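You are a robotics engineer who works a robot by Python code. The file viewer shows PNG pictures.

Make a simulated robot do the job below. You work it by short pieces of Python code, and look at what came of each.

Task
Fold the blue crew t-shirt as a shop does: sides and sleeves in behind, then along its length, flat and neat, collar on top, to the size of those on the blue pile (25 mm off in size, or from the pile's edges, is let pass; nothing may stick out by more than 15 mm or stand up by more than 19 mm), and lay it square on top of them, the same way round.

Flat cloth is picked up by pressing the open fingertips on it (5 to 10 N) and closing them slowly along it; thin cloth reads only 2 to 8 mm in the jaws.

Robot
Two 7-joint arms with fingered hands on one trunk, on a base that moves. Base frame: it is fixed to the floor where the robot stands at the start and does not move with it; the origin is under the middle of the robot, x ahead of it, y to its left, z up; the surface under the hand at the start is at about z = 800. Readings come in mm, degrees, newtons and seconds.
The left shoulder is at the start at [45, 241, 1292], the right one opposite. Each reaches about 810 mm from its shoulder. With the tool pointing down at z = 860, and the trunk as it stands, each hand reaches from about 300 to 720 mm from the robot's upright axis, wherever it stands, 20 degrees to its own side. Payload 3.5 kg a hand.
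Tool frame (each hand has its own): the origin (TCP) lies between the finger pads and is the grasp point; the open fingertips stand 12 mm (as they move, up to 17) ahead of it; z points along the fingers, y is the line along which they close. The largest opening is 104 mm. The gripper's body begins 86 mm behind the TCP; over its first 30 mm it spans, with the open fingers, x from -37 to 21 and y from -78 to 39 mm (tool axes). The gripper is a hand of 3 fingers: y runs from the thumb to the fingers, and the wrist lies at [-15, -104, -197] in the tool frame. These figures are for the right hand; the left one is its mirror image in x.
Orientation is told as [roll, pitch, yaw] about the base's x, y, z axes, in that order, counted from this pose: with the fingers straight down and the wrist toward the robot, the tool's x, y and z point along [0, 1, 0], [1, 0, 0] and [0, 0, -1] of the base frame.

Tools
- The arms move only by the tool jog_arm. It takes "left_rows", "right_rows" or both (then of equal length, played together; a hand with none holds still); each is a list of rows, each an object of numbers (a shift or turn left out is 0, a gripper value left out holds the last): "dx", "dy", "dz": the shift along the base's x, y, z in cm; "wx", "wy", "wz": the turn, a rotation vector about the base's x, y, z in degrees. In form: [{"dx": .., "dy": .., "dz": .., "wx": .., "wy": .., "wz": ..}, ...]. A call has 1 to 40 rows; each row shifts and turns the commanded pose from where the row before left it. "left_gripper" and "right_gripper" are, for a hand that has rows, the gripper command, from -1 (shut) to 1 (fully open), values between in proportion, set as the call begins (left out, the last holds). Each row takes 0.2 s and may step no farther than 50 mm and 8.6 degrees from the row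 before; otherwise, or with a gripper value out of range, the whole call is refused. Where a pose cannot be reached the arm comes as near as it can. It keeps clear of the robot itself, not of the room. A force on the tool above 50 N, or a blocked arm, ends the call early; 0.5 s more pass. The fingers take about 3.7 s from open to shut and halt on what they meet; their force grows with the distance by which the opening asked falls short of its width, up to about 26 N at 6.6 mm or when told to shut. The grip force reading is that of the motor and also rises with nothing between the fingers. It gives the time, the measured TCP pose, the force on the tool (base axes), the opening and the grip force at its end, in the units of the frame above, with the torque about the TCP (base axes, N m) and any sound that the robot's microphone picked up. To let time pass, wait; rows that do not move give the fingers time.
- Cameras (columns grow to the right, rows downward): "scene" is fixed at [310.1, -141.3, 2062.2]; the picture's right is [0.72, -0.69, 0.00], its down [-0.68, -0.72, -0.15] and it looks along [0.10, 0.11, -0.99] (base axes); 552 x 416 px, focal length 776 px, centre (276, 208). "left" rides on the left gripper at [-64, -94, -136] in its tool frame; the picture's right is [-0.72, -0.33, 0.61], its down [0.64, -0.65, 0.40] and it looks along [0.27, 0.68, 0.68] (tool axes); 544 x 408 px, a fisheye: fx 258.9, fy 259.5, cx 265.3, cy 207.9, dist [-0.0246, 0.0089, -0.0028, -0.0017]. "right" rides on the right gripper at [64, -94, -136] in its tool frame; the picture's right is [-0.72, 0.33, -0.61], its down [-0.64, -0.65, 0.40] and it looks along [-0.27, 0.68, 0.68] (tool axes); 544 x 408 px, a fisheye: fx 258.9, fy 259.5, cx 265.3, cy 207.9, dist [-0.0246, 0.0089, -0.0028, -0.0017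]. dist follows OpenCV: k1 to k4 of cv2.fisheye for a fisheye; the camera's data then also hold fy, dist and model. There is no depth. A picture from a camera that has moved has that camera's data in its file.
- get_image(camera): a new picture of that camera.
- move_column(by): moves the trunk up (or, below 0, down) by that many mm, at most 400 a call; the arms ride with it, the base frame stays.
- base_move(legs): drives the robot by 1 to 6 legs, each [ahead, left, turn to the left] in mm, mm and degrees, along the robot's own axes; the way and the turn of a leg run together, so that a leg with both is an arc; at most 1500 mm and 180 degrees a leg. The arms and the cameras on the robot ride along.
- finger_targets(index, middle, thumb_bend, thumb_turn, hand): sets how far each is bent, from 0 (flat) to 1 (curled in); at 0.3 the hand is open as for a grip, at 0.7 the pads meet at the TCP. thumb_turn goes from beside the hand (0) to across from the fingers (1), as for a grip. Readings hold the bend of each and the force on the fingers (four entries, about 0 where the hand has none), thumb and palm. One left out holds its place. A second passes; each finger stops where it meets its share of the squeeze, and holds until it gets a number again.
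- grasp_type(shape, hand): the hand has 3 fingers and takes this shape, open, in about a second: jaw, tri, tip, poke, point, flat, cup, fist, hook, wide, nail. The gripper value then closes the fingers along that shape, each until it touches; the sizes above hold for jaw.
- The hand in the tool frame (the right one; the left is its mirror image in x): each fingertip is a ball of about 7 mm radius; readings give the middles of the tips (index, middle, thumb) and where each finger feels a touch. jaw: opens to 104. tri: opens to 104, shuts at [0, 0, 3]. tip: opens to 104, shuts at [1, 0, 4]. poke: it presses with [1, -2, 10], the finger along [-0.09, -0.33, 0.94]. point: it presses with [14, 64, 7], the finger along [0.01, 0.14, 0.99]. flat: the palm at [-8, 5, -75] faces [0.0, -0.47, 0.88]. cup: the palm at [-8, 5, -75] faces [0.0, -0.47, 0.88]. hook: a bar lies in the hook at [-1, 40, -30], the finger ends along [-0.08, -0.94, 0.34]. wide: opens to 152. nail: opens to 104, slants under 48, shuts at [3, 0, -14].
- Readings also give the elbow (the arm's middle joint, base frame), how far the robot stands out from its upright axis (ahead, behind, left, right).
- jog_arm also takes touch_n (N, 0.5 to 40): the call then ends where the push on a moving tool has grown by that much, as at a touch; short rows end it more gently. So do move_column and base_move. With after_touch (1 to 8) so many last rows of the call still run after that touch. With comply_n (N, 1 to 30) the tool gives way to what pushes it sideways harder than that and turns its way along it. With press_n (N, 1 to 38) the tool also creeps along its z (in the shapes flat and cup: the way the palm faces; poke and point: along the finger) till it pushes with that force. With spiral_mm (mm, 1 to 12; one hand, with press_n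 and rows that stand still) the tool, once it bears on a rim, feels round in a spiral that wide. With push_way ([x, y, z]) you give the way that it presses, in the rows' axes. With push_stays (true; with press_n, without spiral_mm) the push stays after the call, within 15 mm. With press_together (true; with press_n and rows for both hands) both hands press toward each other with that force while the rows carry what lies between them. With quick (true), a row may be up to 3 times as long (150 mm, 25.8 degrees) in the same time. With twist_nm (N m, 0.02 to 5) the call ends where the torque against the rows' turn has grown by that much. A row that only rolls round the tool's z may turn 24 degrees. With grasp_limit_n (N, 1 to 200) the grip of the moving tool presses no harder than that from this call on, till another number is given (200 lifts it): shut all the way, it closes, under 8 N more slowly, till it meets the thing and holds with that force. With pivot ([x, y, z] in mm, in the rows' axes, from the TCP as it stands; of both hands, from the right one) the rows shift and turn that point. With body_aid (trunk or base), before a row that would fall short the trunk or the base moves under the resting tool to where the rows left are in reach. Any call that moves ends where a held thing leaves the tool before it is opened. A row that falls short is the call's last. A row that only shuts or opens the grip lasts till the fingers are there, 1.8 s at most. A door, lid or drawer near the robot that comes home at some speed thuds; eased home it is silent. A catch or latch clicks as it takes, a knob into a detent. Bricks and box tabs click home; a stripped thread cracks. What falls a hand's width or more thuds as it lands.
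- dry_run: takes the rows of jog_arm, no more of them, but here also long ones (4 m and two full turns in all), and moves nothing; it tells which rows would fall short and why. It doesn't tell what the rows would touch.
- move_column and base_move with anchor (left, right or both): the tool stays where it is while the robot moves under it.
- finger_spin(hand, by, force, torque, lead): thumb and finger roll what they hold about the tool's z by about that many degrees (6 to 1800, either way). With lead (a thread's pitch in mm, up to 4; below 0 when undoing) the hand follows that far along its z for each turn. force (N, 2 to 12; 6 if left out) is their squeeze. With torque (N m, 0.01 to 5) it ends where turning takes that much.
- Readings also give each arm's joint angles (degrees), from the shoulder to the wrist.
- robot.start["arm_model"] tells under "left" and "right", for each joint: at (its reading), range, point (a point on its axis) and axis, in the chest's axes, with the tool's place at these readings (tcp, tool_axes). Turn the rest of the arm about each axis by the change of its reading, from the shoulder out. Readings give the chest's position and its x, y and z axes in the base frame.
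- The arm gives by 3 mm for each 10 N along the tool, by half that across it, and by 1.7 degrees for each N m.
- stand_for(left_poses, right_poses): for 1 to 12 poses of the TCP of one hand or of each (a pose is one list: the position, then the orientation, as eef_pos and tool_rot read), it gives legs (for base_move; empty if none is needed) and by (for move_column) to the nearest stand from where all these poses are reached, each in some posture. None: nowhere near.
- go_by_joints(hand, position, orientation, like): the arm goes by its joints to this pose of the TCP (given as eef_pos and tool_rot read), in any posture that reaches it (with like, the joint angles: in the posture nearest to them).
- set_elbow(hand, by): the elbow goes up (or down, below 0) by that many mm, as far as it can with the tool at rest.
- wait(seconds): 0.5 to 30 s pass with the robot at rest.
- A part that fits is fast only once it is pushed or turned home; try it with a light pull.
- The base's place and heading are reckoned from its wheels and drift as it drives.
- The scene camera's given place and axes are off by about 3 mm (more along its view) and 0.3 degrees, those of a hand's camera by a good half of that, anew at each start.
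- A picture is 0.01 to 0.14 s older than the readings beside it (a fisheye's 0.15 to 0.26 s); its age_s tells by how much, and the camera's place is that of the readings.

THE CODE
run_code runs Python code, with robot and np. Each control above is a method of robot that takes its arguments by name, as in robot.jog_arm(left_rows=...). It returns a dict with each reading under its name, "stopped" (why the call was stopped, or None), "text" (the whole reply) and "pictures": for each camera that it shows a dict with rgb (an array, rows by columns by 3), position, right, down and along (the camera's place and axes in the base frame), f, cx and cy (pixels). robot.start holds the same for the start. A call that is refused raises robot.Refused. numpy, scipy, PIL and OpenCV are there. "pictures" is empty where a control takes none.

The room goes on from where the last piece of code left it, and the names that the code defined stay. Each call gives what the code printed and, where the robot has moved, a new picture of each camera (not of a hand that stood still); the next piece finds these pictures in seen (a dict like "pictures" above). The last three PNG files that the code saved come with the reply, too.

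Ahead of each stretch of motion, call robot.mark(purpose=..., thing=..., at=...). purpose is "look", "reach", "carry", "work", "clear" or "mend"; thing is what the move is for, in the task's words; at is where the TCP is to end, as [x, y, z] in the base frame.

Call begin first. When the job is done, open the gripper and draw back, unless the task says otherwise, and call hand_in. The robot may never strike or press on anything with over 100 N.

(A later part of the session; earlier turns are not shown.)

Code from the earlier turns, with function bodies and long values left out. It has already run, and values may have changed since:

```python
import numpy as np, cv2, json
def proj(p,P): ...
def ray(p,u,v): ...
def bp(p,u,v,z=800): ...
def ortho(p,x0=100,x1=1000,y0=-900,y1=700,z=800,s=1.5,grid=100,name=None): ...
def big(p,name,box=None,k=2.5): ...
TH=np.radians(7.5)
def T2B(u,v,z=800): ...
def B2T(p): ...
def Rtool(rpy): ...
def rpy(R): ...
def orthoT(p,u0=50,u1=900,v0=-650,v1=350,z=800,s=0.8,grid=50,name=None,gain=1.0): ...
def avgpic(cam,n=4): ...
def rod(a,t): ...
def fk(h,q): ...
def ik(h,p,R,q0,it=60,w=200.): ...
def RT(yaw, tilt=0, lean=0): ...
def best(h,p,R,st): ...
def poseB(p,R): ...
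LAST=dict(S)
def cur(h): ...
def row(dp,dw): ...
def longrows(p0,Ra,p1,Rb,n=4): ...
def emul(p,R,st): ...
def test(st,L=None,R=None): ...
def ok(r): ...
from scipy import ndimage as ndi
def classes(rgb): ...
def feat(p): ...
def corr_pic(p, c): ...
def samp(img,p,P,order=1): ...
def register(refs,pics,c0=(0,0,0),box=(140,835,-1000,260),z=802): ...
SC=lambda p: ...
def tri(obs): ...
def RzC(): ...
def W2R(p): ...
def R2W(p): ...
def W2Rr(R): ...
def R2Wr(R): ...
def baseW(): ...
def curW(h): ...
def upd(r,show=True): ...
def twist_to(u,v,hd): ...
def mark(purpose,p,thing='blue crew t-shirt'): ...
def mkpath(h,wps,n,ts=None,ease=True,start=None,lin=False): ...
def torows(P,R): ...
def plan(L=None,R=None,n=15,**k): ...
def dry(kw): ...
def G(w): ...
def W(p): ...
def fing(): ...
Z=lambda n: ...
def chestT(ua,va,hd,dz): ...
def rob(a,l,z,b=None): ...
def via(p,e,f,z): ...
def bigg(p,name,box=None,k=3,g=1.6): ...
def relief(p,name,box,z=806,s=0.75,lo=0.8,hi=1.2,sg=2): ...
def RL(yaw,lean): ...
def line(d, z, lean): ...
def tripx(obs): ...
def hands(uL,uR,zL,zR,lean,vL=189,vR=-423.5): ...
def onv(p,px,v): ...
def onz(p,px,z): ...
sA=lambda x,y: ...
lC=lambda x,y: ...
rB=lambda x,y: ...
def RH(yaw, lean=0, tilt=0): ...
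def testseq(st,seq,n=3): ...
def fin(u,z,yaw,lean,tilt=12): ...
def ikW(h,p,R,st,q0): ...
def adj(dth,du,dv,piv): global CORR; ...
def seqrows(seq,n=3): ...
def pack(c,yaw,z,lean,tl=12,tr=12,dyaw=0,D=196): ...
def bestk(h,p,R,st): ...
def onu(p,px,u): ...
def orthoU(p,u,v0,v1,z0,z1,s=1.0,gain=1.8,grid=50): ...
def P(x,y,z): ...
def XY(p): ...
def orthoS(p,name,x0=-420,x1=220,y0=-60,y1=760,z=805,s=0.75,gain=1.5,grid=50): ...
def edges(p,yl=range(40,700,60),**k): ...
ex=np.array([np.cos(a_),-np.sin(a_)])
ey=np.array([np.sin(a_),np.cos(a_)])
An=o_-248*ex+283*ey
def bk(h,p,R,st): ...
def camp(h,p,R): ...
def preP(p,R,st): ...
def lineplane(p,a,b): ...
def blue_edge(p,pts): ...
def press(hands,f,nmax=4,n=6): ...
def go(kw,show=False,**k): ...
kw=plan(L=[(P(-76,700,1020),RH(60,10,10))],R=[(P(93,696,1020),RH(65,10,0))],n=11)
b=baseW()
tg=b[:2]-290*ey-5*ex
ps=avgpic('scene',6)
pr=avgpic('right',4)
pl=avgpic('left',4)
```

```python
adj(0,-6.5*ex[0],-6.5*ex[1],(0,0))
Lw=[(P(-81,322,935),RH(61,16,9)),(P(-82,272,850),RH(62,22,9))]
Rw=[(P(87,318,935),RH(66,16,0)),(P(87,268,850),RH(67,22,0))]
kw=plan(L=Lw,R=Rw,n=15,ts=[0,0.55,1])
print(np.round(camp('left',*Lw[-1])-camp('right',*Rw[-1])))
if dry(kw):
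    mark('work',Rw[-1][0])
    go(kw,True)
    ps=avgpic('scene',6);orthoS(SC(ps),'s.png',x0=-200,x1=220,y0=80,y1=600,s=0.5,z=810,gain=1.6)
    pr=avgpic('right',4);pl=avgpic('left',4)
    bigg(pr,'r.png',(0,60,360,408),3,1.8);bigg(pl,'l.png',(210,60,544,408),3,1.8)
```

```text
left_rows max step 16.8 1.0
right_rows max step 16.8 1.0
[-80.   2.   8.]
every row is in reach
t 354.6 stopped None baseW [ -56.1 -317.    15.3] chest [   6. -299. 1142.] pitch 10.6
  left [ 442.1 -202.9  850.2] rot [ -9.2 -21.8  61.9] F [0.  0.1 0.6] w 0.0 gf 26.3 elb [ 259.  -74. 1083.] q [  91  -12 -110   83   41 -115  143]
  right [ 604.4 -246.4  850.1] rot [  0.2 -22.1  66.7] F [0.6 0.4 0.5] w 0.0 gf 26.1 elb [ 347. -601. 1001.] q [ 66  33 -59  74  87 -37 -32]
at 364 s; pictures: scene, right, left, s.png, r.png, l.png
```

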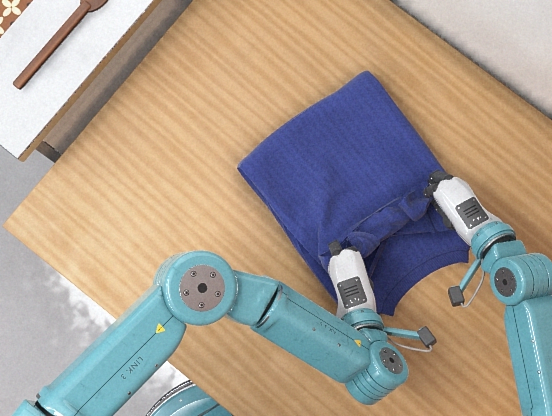

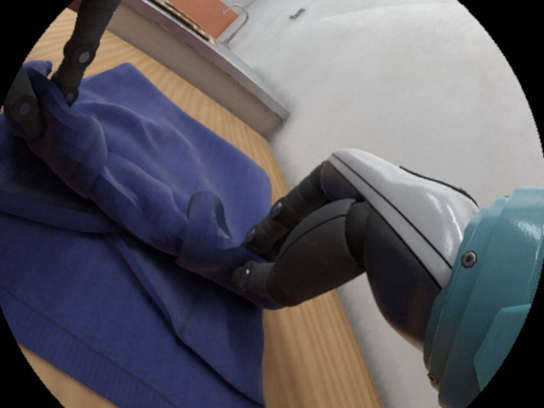

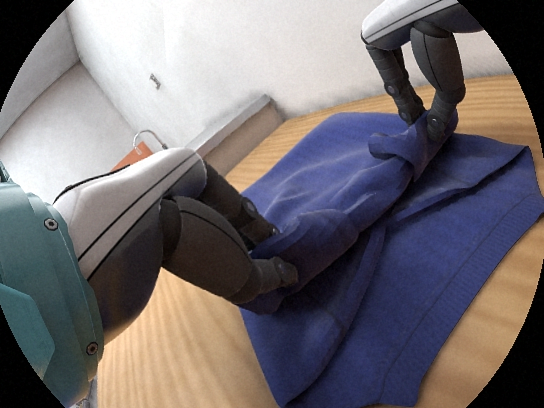

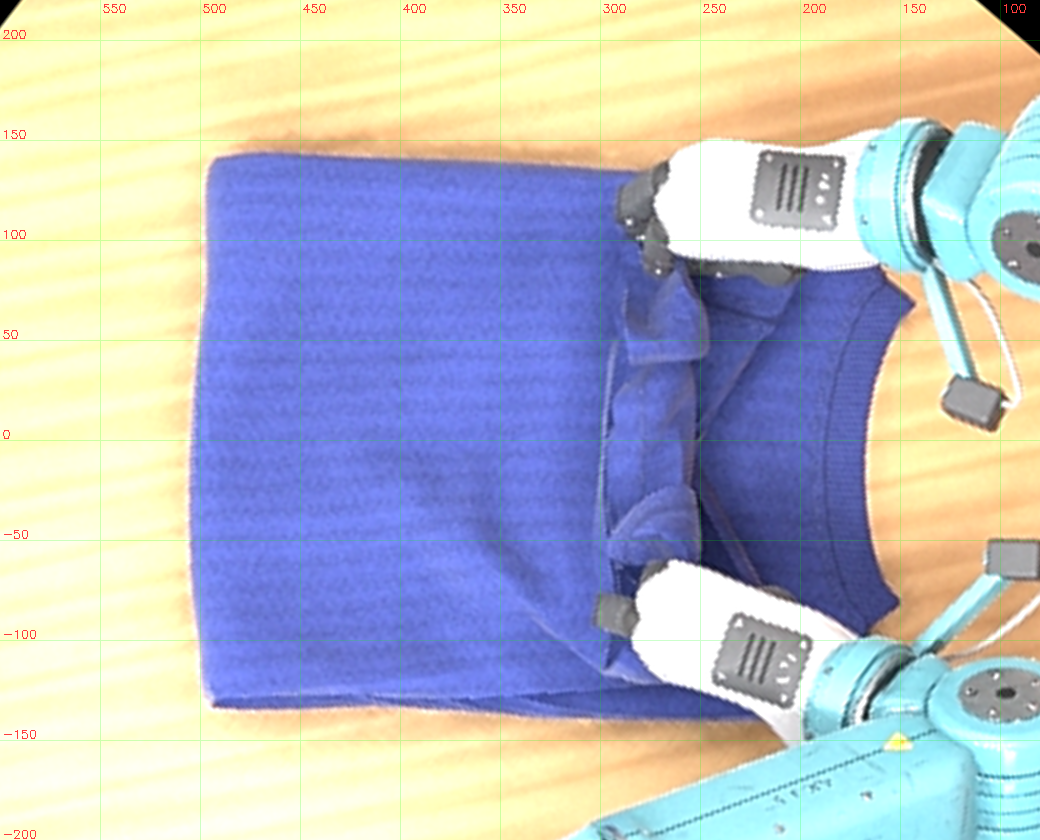

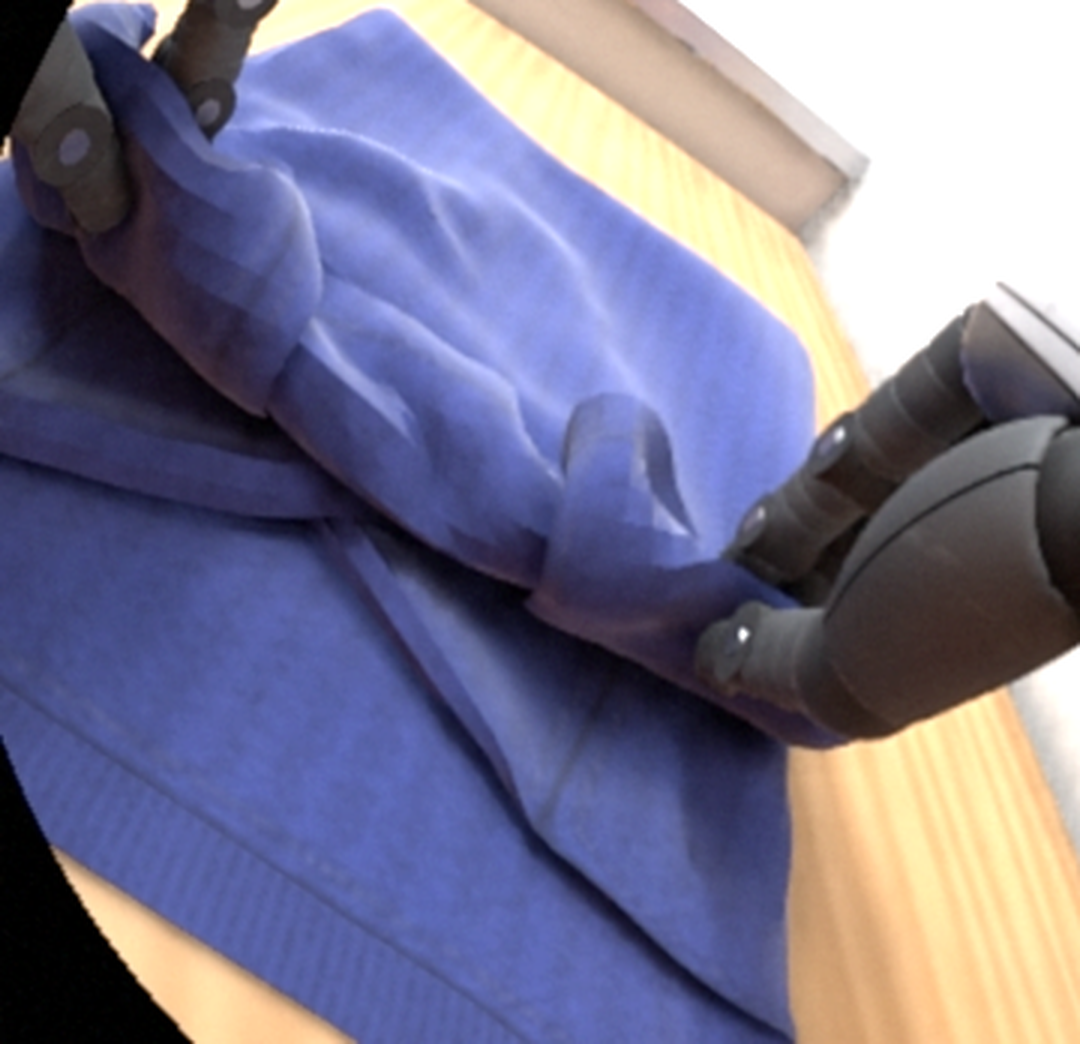

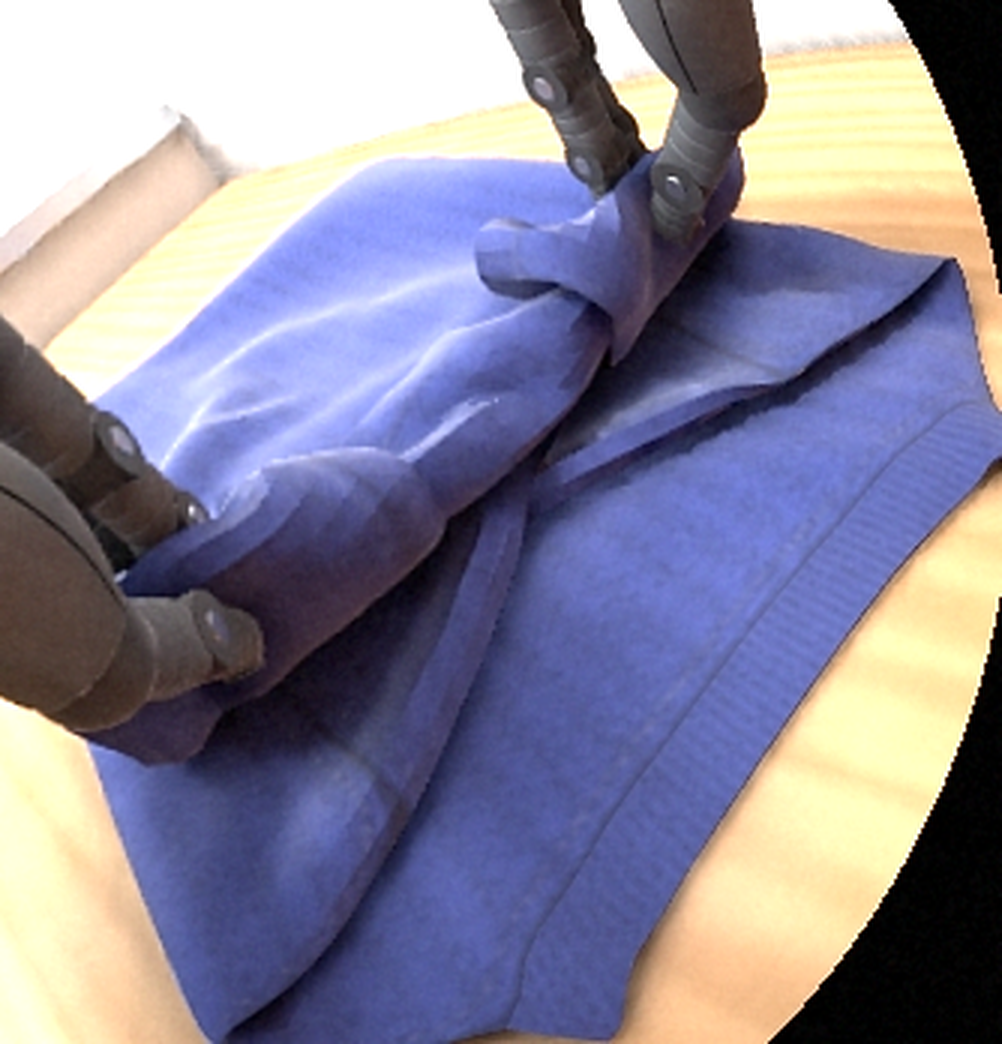

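```python
kw=plan(L=[(P(-83,274,846),RH(63,12,8)),(P(-84,276,836),RH(66,-2,7))],R=[(P(87,270,846),RH(68,12,0)),(P(87,273,836),RH(70,-2,0))],n=10,ts=[0,0.55,1])
if dry(kw):
    go(kw,True,left_gripper=G(45),right_gripper=G(45))
    ps=avgpic('scene',4);orthoS(SC(ps),'s.png',x0=-200,x1=220,y0=80,y1=600,s=0.5,z=810,gain=1.6)
    pr=avgpic('right',4);pl=avgpic('left',4)
    bigg(pr,'r.png',(0,60,360,408),3,1.8);bigg(pl,'l.png',(210,60,544,408),3,1.8)
```

```text
left_rows max step 3.0 3.9
right_rows max step 3.1 3.8
every row is in reach
t 370.7 stopped None baseW [ -56.1 -317.    15.3] chest [   6. -299. 1142.] pitch 10.6
  left [ 440.6 -197.3  835.9] rot [-6.7  1.9 65.9] F [0.3 1.  0. ] w 45.6 gf 0.0 elb [ 254.  -18. 1073.] q [  89   -1  -96   85   50 -105  138]
  right [ 606.6 -241.9  836.4] rot [-0.2  1.8 70.2] F [ 0.  -0.4  0. ] w 44.9 gf 0.1 elb [ 377. -524. 1047.] q [ 80  19 -68  55  81 -58 -28]
at 371 s; pictures: scene, right, left, s.png, r.png, l.png
```

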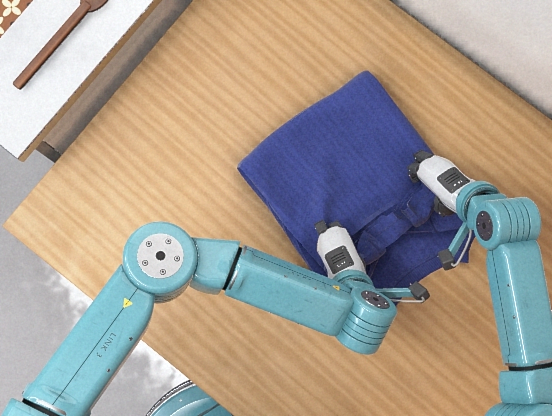

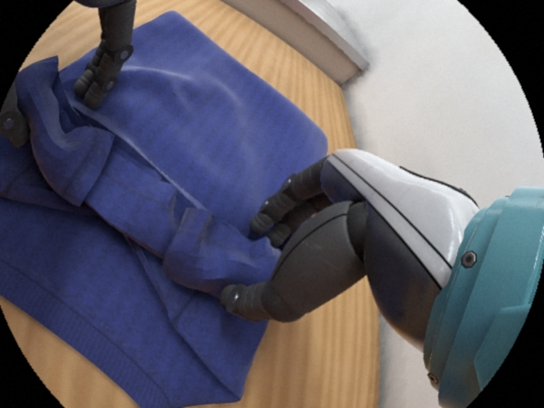

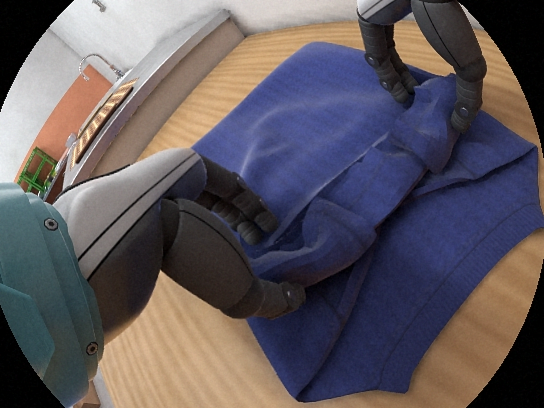

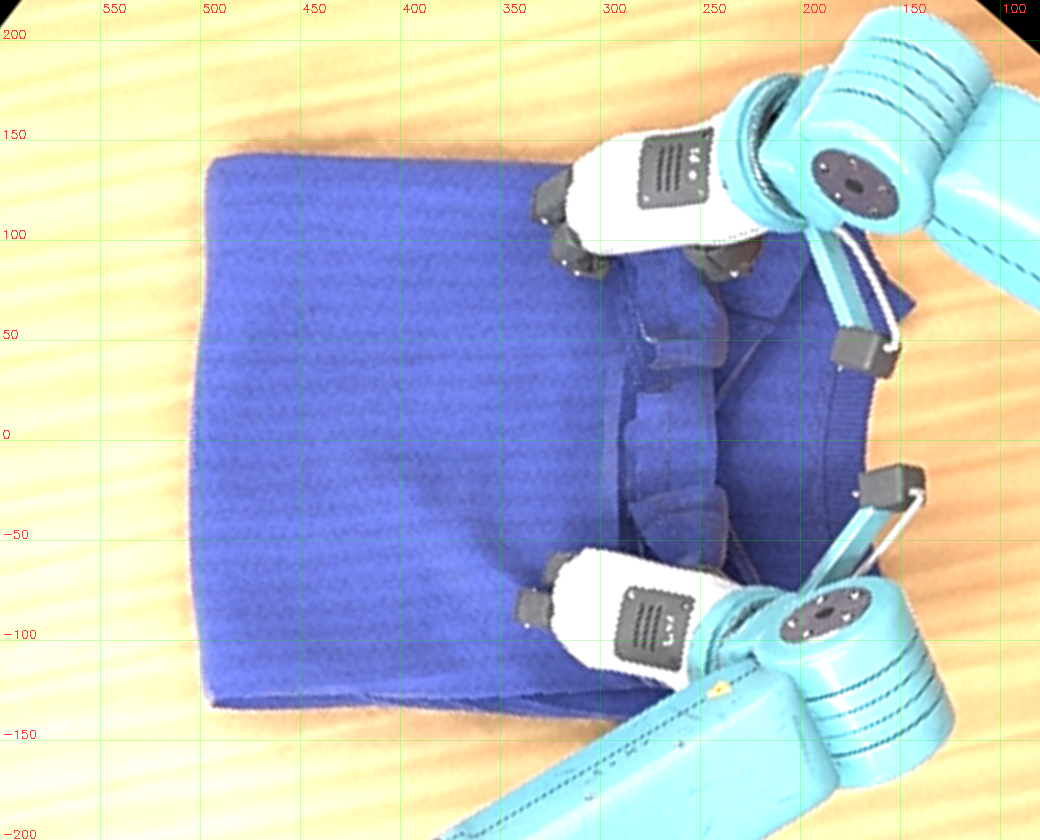

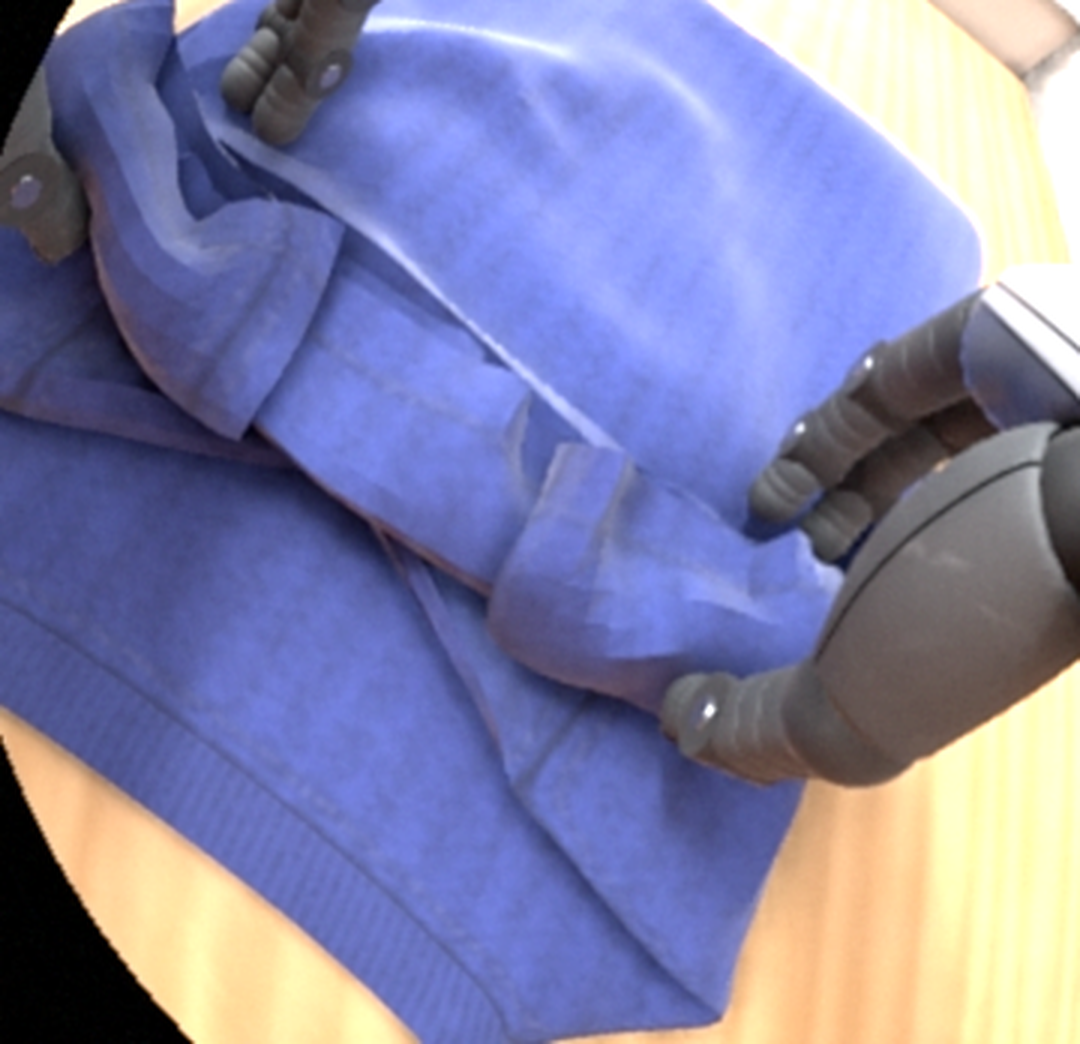

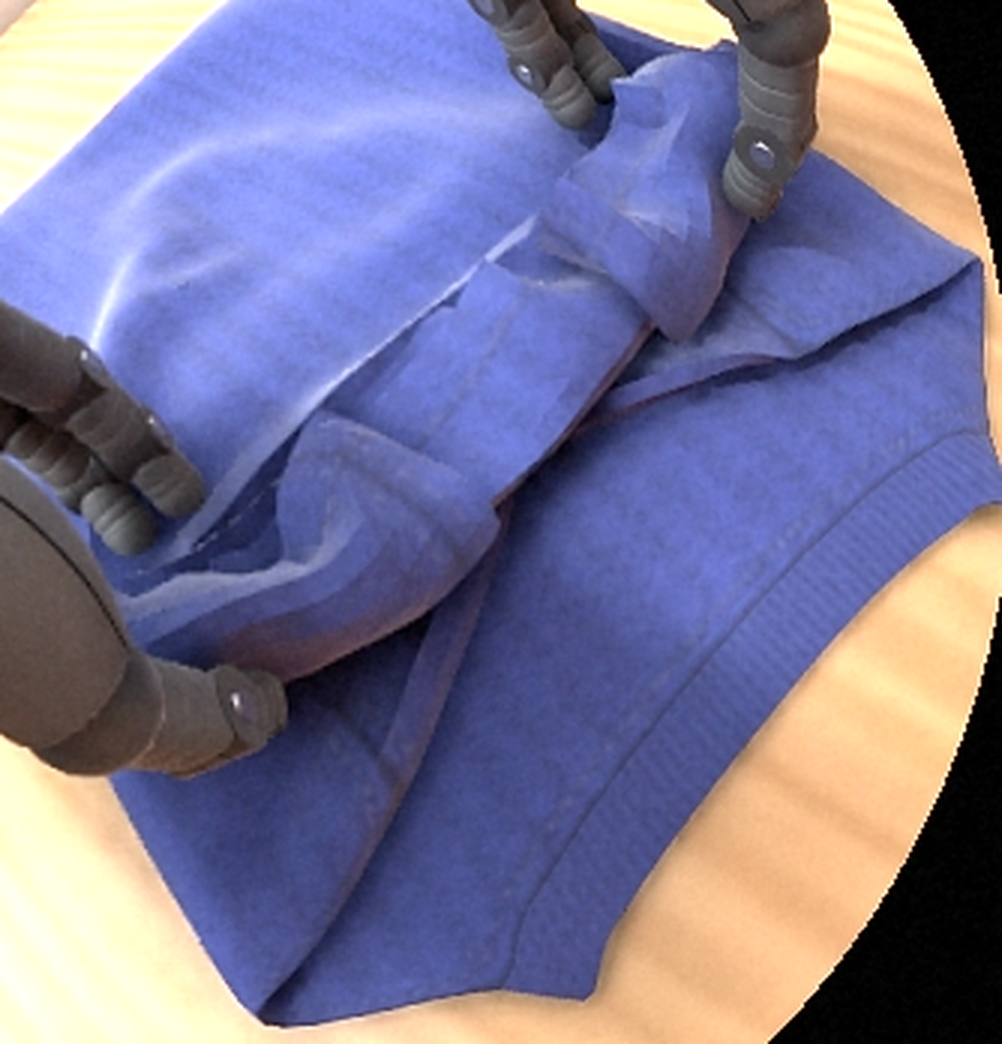

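```python
kw=plan(L=[(P(-85,274,829),RH(67,-7,7)),(P(-88,178,828),RH(67,-7,7))],R=[(P(87,271,829),RH(70,-7,0)),(P(88,173,828),RH(70,-7,0))],n=16,ts=[0,0.15,1])
if dry(kw):
    mark('work',P(88,173,828))
    go(kw,True)
    ps=avgpic('scene',4);orthoS(SC(ps),'s.png',x0=-200,x1=220,y0=80,y1=600,s=0.5,z=810,gain=1.6)
    pr=avgpic('right',4);pl=avgpic('left',4)
    bigg(pr,'r.png',(0,20,360,380),3,1.8);bigg(pl,'l.png',(210,20,544,380),3,1.8)
```

```text
left_rows max step 12.2 2.4
right_rows max step 12.8 2.4
every row is in reach
t 375.0 stopped None baseW [ -56.1 -317.    15.3] chest [   6. -298. 1142.] pitch 10.6
  left [ 413.5 -292.3  828.3] rot [-7.   6.8 67.3] F [0.1 1.5 0.1] w 45.1 gf 0.0 elb [ 252.  -90. 1060.] q [  85  -15  -94   76   52 -107  143]
  right [ 583.4 -338.7  828.3] rot [ 0.1  7.4 70.2] F [0.1 0.4 0.9] w 44.9 gf 0.1 elb [ 365. -606. 1046.] q [ 78  35 -70  71  83 -63 -25]
at 382 s; pictures: scene, right, left, s.png, r.png, l.png
```

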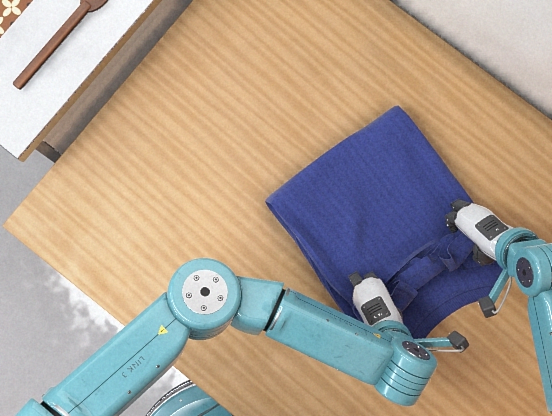

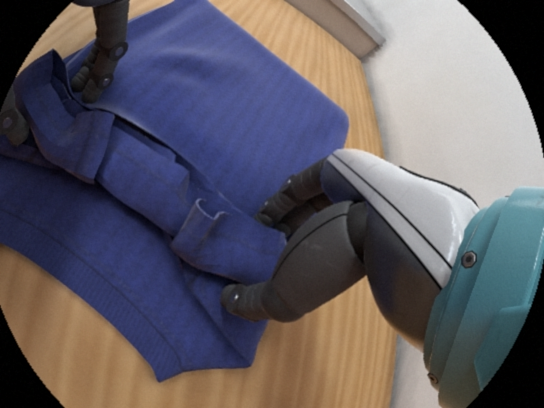

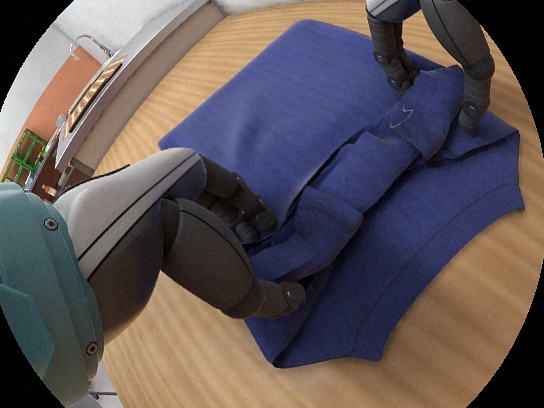

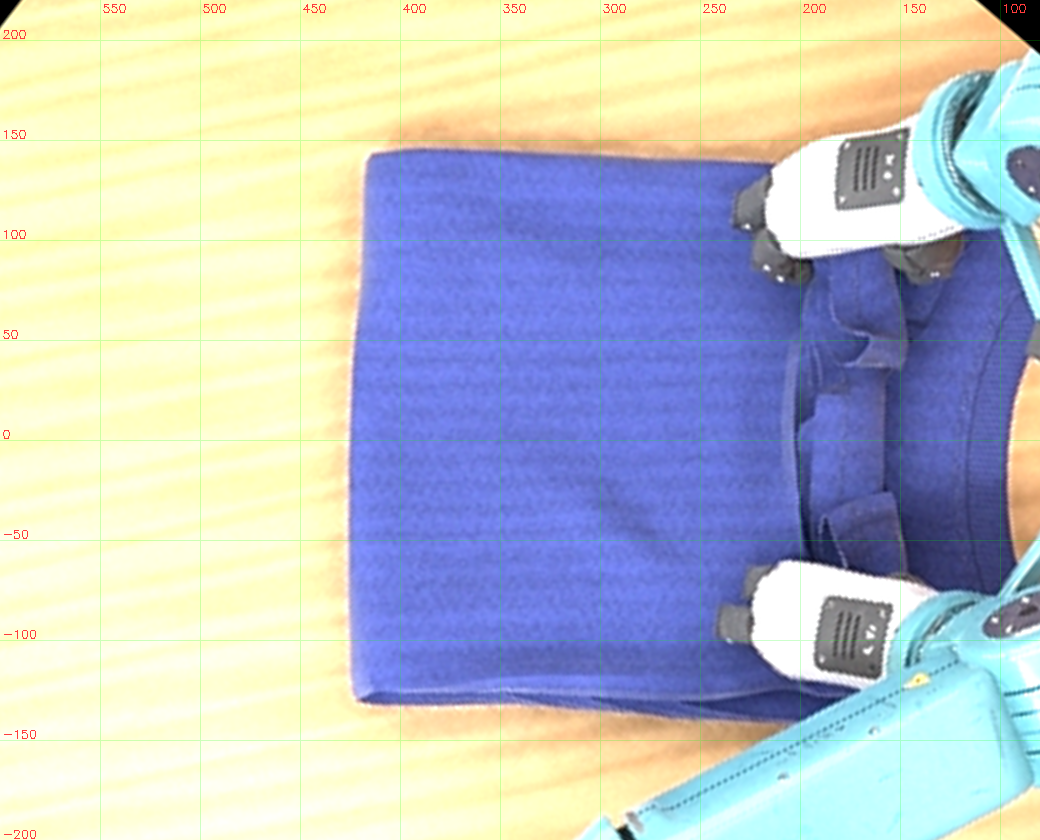

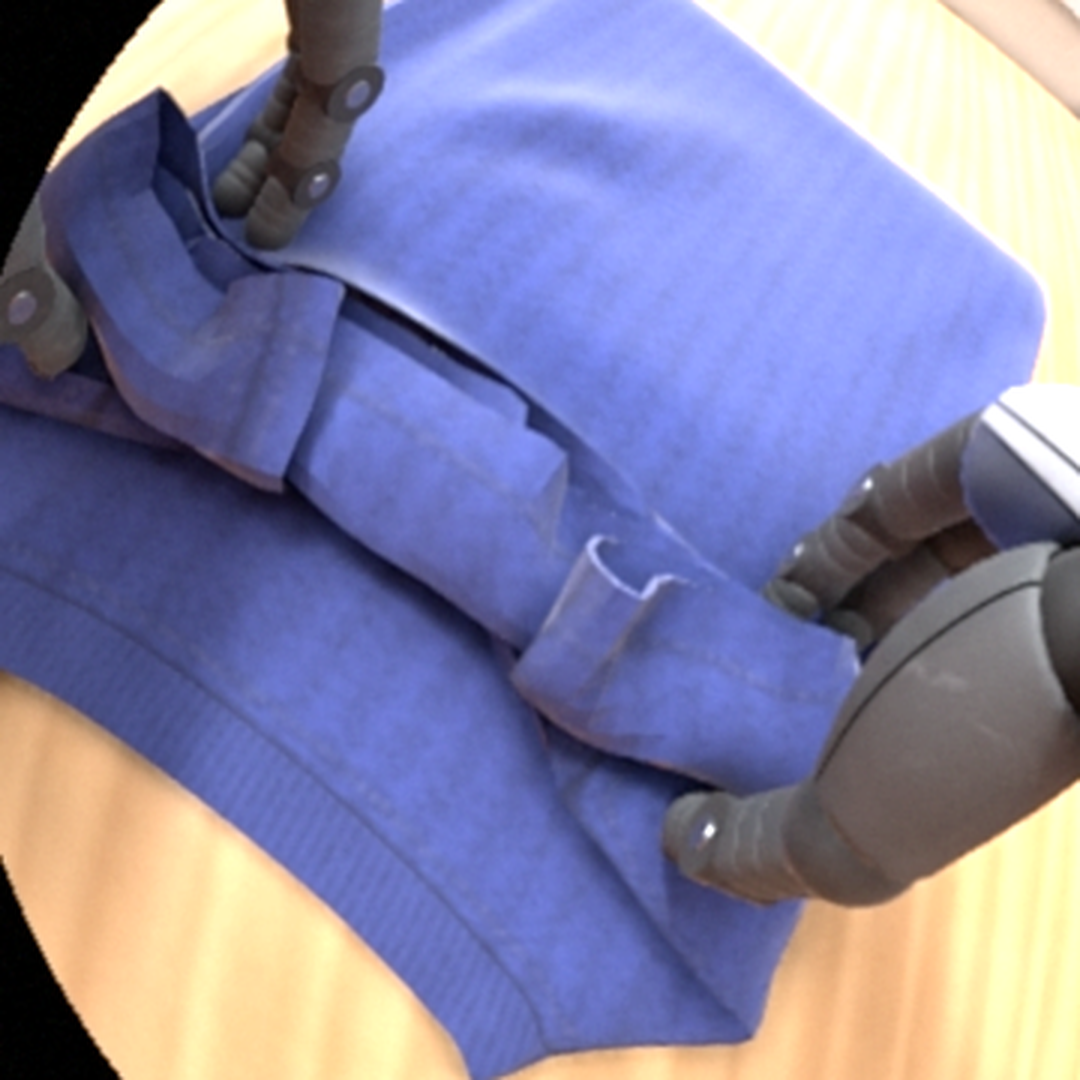

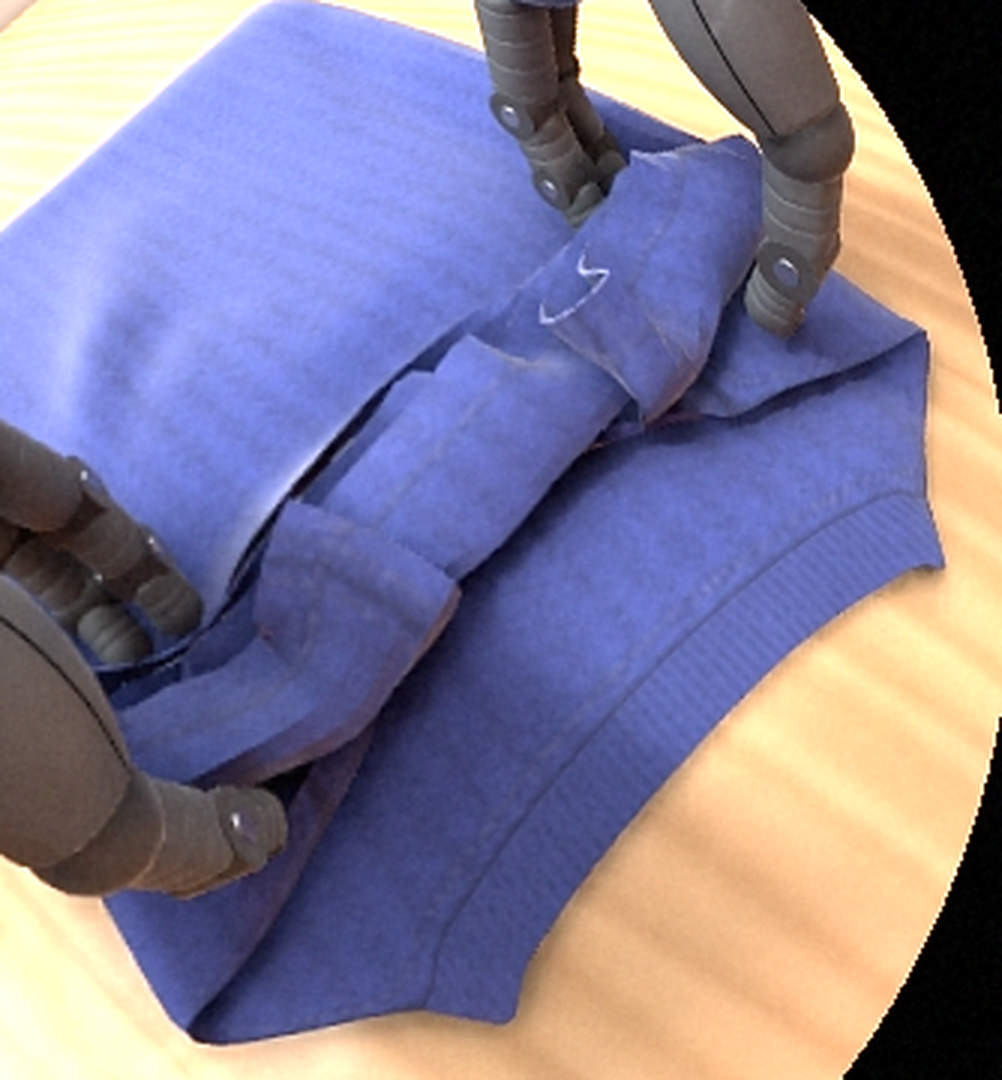

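```python
def rp(x,y): return (x/3,20+y/3)
def lp(x,y): return (210+x/3,20+y/3)
for nm,a,b in [('near flap corner',(343,288),(292,500)),('near flap root',(282,490),(459,592)),('back hem notch',(566,452),(470,337)),('back hem step',(527,392),(432,372)),('far flap root',(515,683),(645,420)),('far collar tip',(470,1079),(945,566)),('far shoulder',(752,1038),(928,333)),('near crease corner',(395,0),(0,0))][:-1]:
    X,e=tripx([(W(pr),rp(*a)),(W(pl),lp(*b))]);print(nm,X,XY(X),e)
for h in ('left','right'):
    p,R=curW(h);t=np.array(LAST[h+'_fingertips']);w=(R@t.T).T+p;print(h,[(XY(q).tolist(),q[2].round(1)) for q in w])
# dense stereo between the hand cameras by plane sweep
def sweep(pa,pb,x0,x1,y0,y1,zs,s=1.0,win=13):
    xs=np.arange(x1,x0,-s);ys=np.arange(y1,y0,-s);Xs,Ys=np.meshgrid(xs,ys,indexing='ij')
    U=An[0]+(Xs+248)*ex[0]+(Ys-283)*ey[0];V=An[1]+(Xs+248)*ex[1]+(Ys-283)*ey[1]
    X=U*np.cos(TH)-V*np.sin(TH);Y=U*np.sin(TH)+V*np.cos(TH);C=[]
    for z in zs:
        im=[]
        for p in (pa,pb):
            uv=proj(p,np.stack([X,Y,np.full_like(X,z)],-1)).astype(np.float32)
            g=cv2.remap(np.log(p['rgb'].astype(np.float32).mean(2)+5),uv[...,0]-0.5,uv[...,1]-0.5,cv2.INTER_LINEAR)
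            im.append(ndi.gaussian_filter(g,1)-ndi.gaussian_filter(g,5))
        f=lambda a:ndi.gaussian_filter(a,win)
        C.append(f(im[0]*im[1])/np.sqrt(f(im[0]**2)*f(im[1]**2)+1e-12))
    C=np.array(C);return xs,ys,np.array(zs)[C.argmax(0)],C.max(0)
pr=avgpic('right',10);pl=avgpic('left',10)
xs,ys,Zm,Cm=sweep(W(pr),W(pl),-130,130,80,430,np.arange(798,850,1.0),win=9)
print('y   ',[int(ys[j]) for j in range(10,len(ys),20)])
for i in range(10,len(xs),20): print(int(xs[i]),[int(Zm[i,j]-800) if Cm[i,j]>0.5 else '.' for j in range(10,len(ys),20)])
```

```text
near flap corner [ 463.4 -295.7  848.5] [-38.9 186.4] [array([ 0.6, -1. ]), array([0.8, 0.7])]
near flap root [ 468.1 -330.1  827.2] [-26.2 154.1] [array([ 0.6, -1.3]), array([1. , 0.8])]
back hem notch [ 519.7 -305.7  841.7] [ 18.2 190. ] [array([-0.1,  0.2]), array([-0.2, -0.2])]
back hem step [ 506.8 -301.3  844.7] [  4.6 191.2] [array([-2.4,  3.4]), array([-2.6, -2.7])]
far flap root [ 527.1 -347.9  823. ] [ 35.4 150.8] [array([ 0.5, -1.2]), array([0.9, 0.6])]
far collar tip [ 536.9 -432.8  810.7] [65.  70.6] [array([ 0. , -0.2]), array([0.1, 0.1])]
far shoulder [ 600.7 -414.3  814.1] [122.6 103.7] [array([ 0. , -0.2]), array([0.1, 0.1])]
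left [([-76.8, 205.9], np.float64(822.1)), ([-94.7, 208.4], np.float64(818.8)), ([-92.4, 147.1], np.float64(829.0))]
right [([85.4, 203.0], np.float64(820.4)), ([101.9, 200.5], np.float64(820.0)), ([84.8, 142.9], np.float64(828.7))]
y    [420, 400, 380, 360, 340, 320, 300, 280, 260, 240, 220, 200, 180, 160, 140, 120, 100]
120 [24, 41, 43, 41, 45, -2, 22, '.', '.', '.', '.', '.', '.', '.', 40, 11, 11]
100 [23, 44, 44, 41, 37, 36, '.', '.', '.', '.', '.', 28, '.', '.', 49, 16, 13]
80 [22, 33, 40, 38, 34, 31, 29, 27, '.', '.', 46, 35, 36, 2, 17, 17, 8]
60 [21, 31, 45, 49, 31, 29, 27, 27, 26, 26, 24, 38, 47, 25, 17, 17, 10]
40 [21, 30, 32, 29, 27, 25, 25, 25, 26, 26, 49, '.', '.', 32, 11, 9, 9]
20 [20, 30, 30, 27, 26, 25, 24, 25, 25, 26, 49, 40, 40, 30, 20, 8, 11]
0 [20, 30, 31, 49, 27, 26, 26, 26, 26, 27, 49, 37, 37, 36, 36, 32, 17]
-20 [20, 30, 32, 30, 30, 31, 31, 28, 29, 29, 31, 39, 35, 33, 30, 9, 16]
-40 [21, 32, 34, 32, 31, 32, 34, 34, 33, 31, 31, '.', 5, 1, 5, 8, -2]
-60 [22, 34, 36, 34, 32, '.', '.', '.', '.', -2, '.', '.', '.', 39, -1, '.', '.']
-80 [23, '.', '.', '.', '.', '.', '.', '.', '.', '.', '.', '.', '.', '.', '.', '.', '.']
-100 ['.', '.', '.', '.', '.', '.', '.', '.', '.', '.', '.', '.', '.', '.', '.', '.', '.']
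-120 ['.', '.', '.', '.', '.', '.', '.', '.', '.', '.', '.', '.', '.', '.', '.', '.', '.']
at 382 s; pictures: none, as the robot has not moved
```

```python
def byTip(h,x,y,z,R,off=(0,30,3.7)):
    o=np.array([(2.7 if h=='left' else -2.7)+off[0],off[1],off[2]]);return (tuple(np.array(P(x,y,z))-R@o),R)
pts=[(201,830,-10),(185,838,-15),(160,840,-20),(135,836,-23),(118,832,-24)]
Lw=[byTip('left',-86,y+4,z,RH(67,l,7)) for y,z,l in pts]
Rw=[byTip('right',93,y-2,z,RH(70,l,0)) for y,z,l in pts]
kw=plan(L=Lw,R=Rw,n=15,ts=[0,0.14,0.33,0.58,0.83,1])
print(np.round(camp('left',*Lw[-1])-camp('right',*Rw[-1])))
dry(kw)
```

```text
left_rows max step 8.3 2.0
right_rows max step 8.2 2.0
[-66.  10.   6.]
every row is in reach
at 382 s; pictures: scene
```

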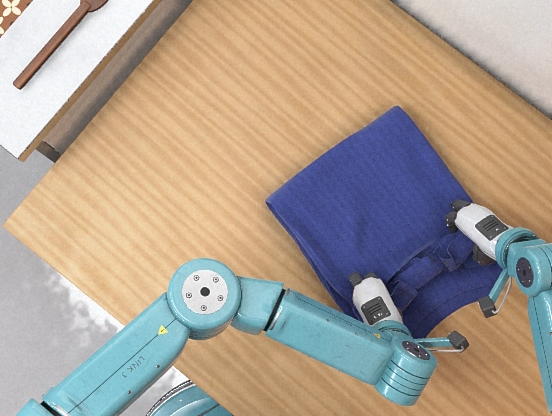

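```python
mark('work',Rw[-1][0])
kw=plan(L=Lw[:3],R=Rw[:3],n=9,ts=[0,0.25,0.57,1])
go(kw,True)
ps=avgpic('scene',3);orthoS(SC(ps),'s.png',x0=-200,x1=220,y0=0,y1=520,s=0.5,z=820,gain=1.6)
pr=avgpic('right',3);pl=avgpic('left',3)
bigg(pr,'r.png',(0,20,360,380),3,1.8);bigg(pl,'l.png',(210,20,544,380),3,1.8)
```

```text
left_rows max step 8.7 2.2
right_rows max step 8.6 2.2
t 384.1 stopped None baseW [ -56.1 -317.    15.3] chest [   6. -298. 1142.] pitch 10.6
  left [ 404.1 -332.3  854. ] rot [-7.  20.3 66.9] F [ 0.9  1.2 -0.4] w 46.1 gf 0.1 elb [ 257.  -83. 1073.] q [  87  -14  -89   77   61 -101  144]
  right [ 572.9 -378.8  853.2] rot [-0.1 19.6 69.7] F [ 0.  -1.   0.3] w 44.4 gf 0.0 elb [ 373. -608. 1075.] q [ 85  36 -75  72  82 -75 -21]
at 385 s; pictures: scene, right, left, s.png, r.png, l.png
```

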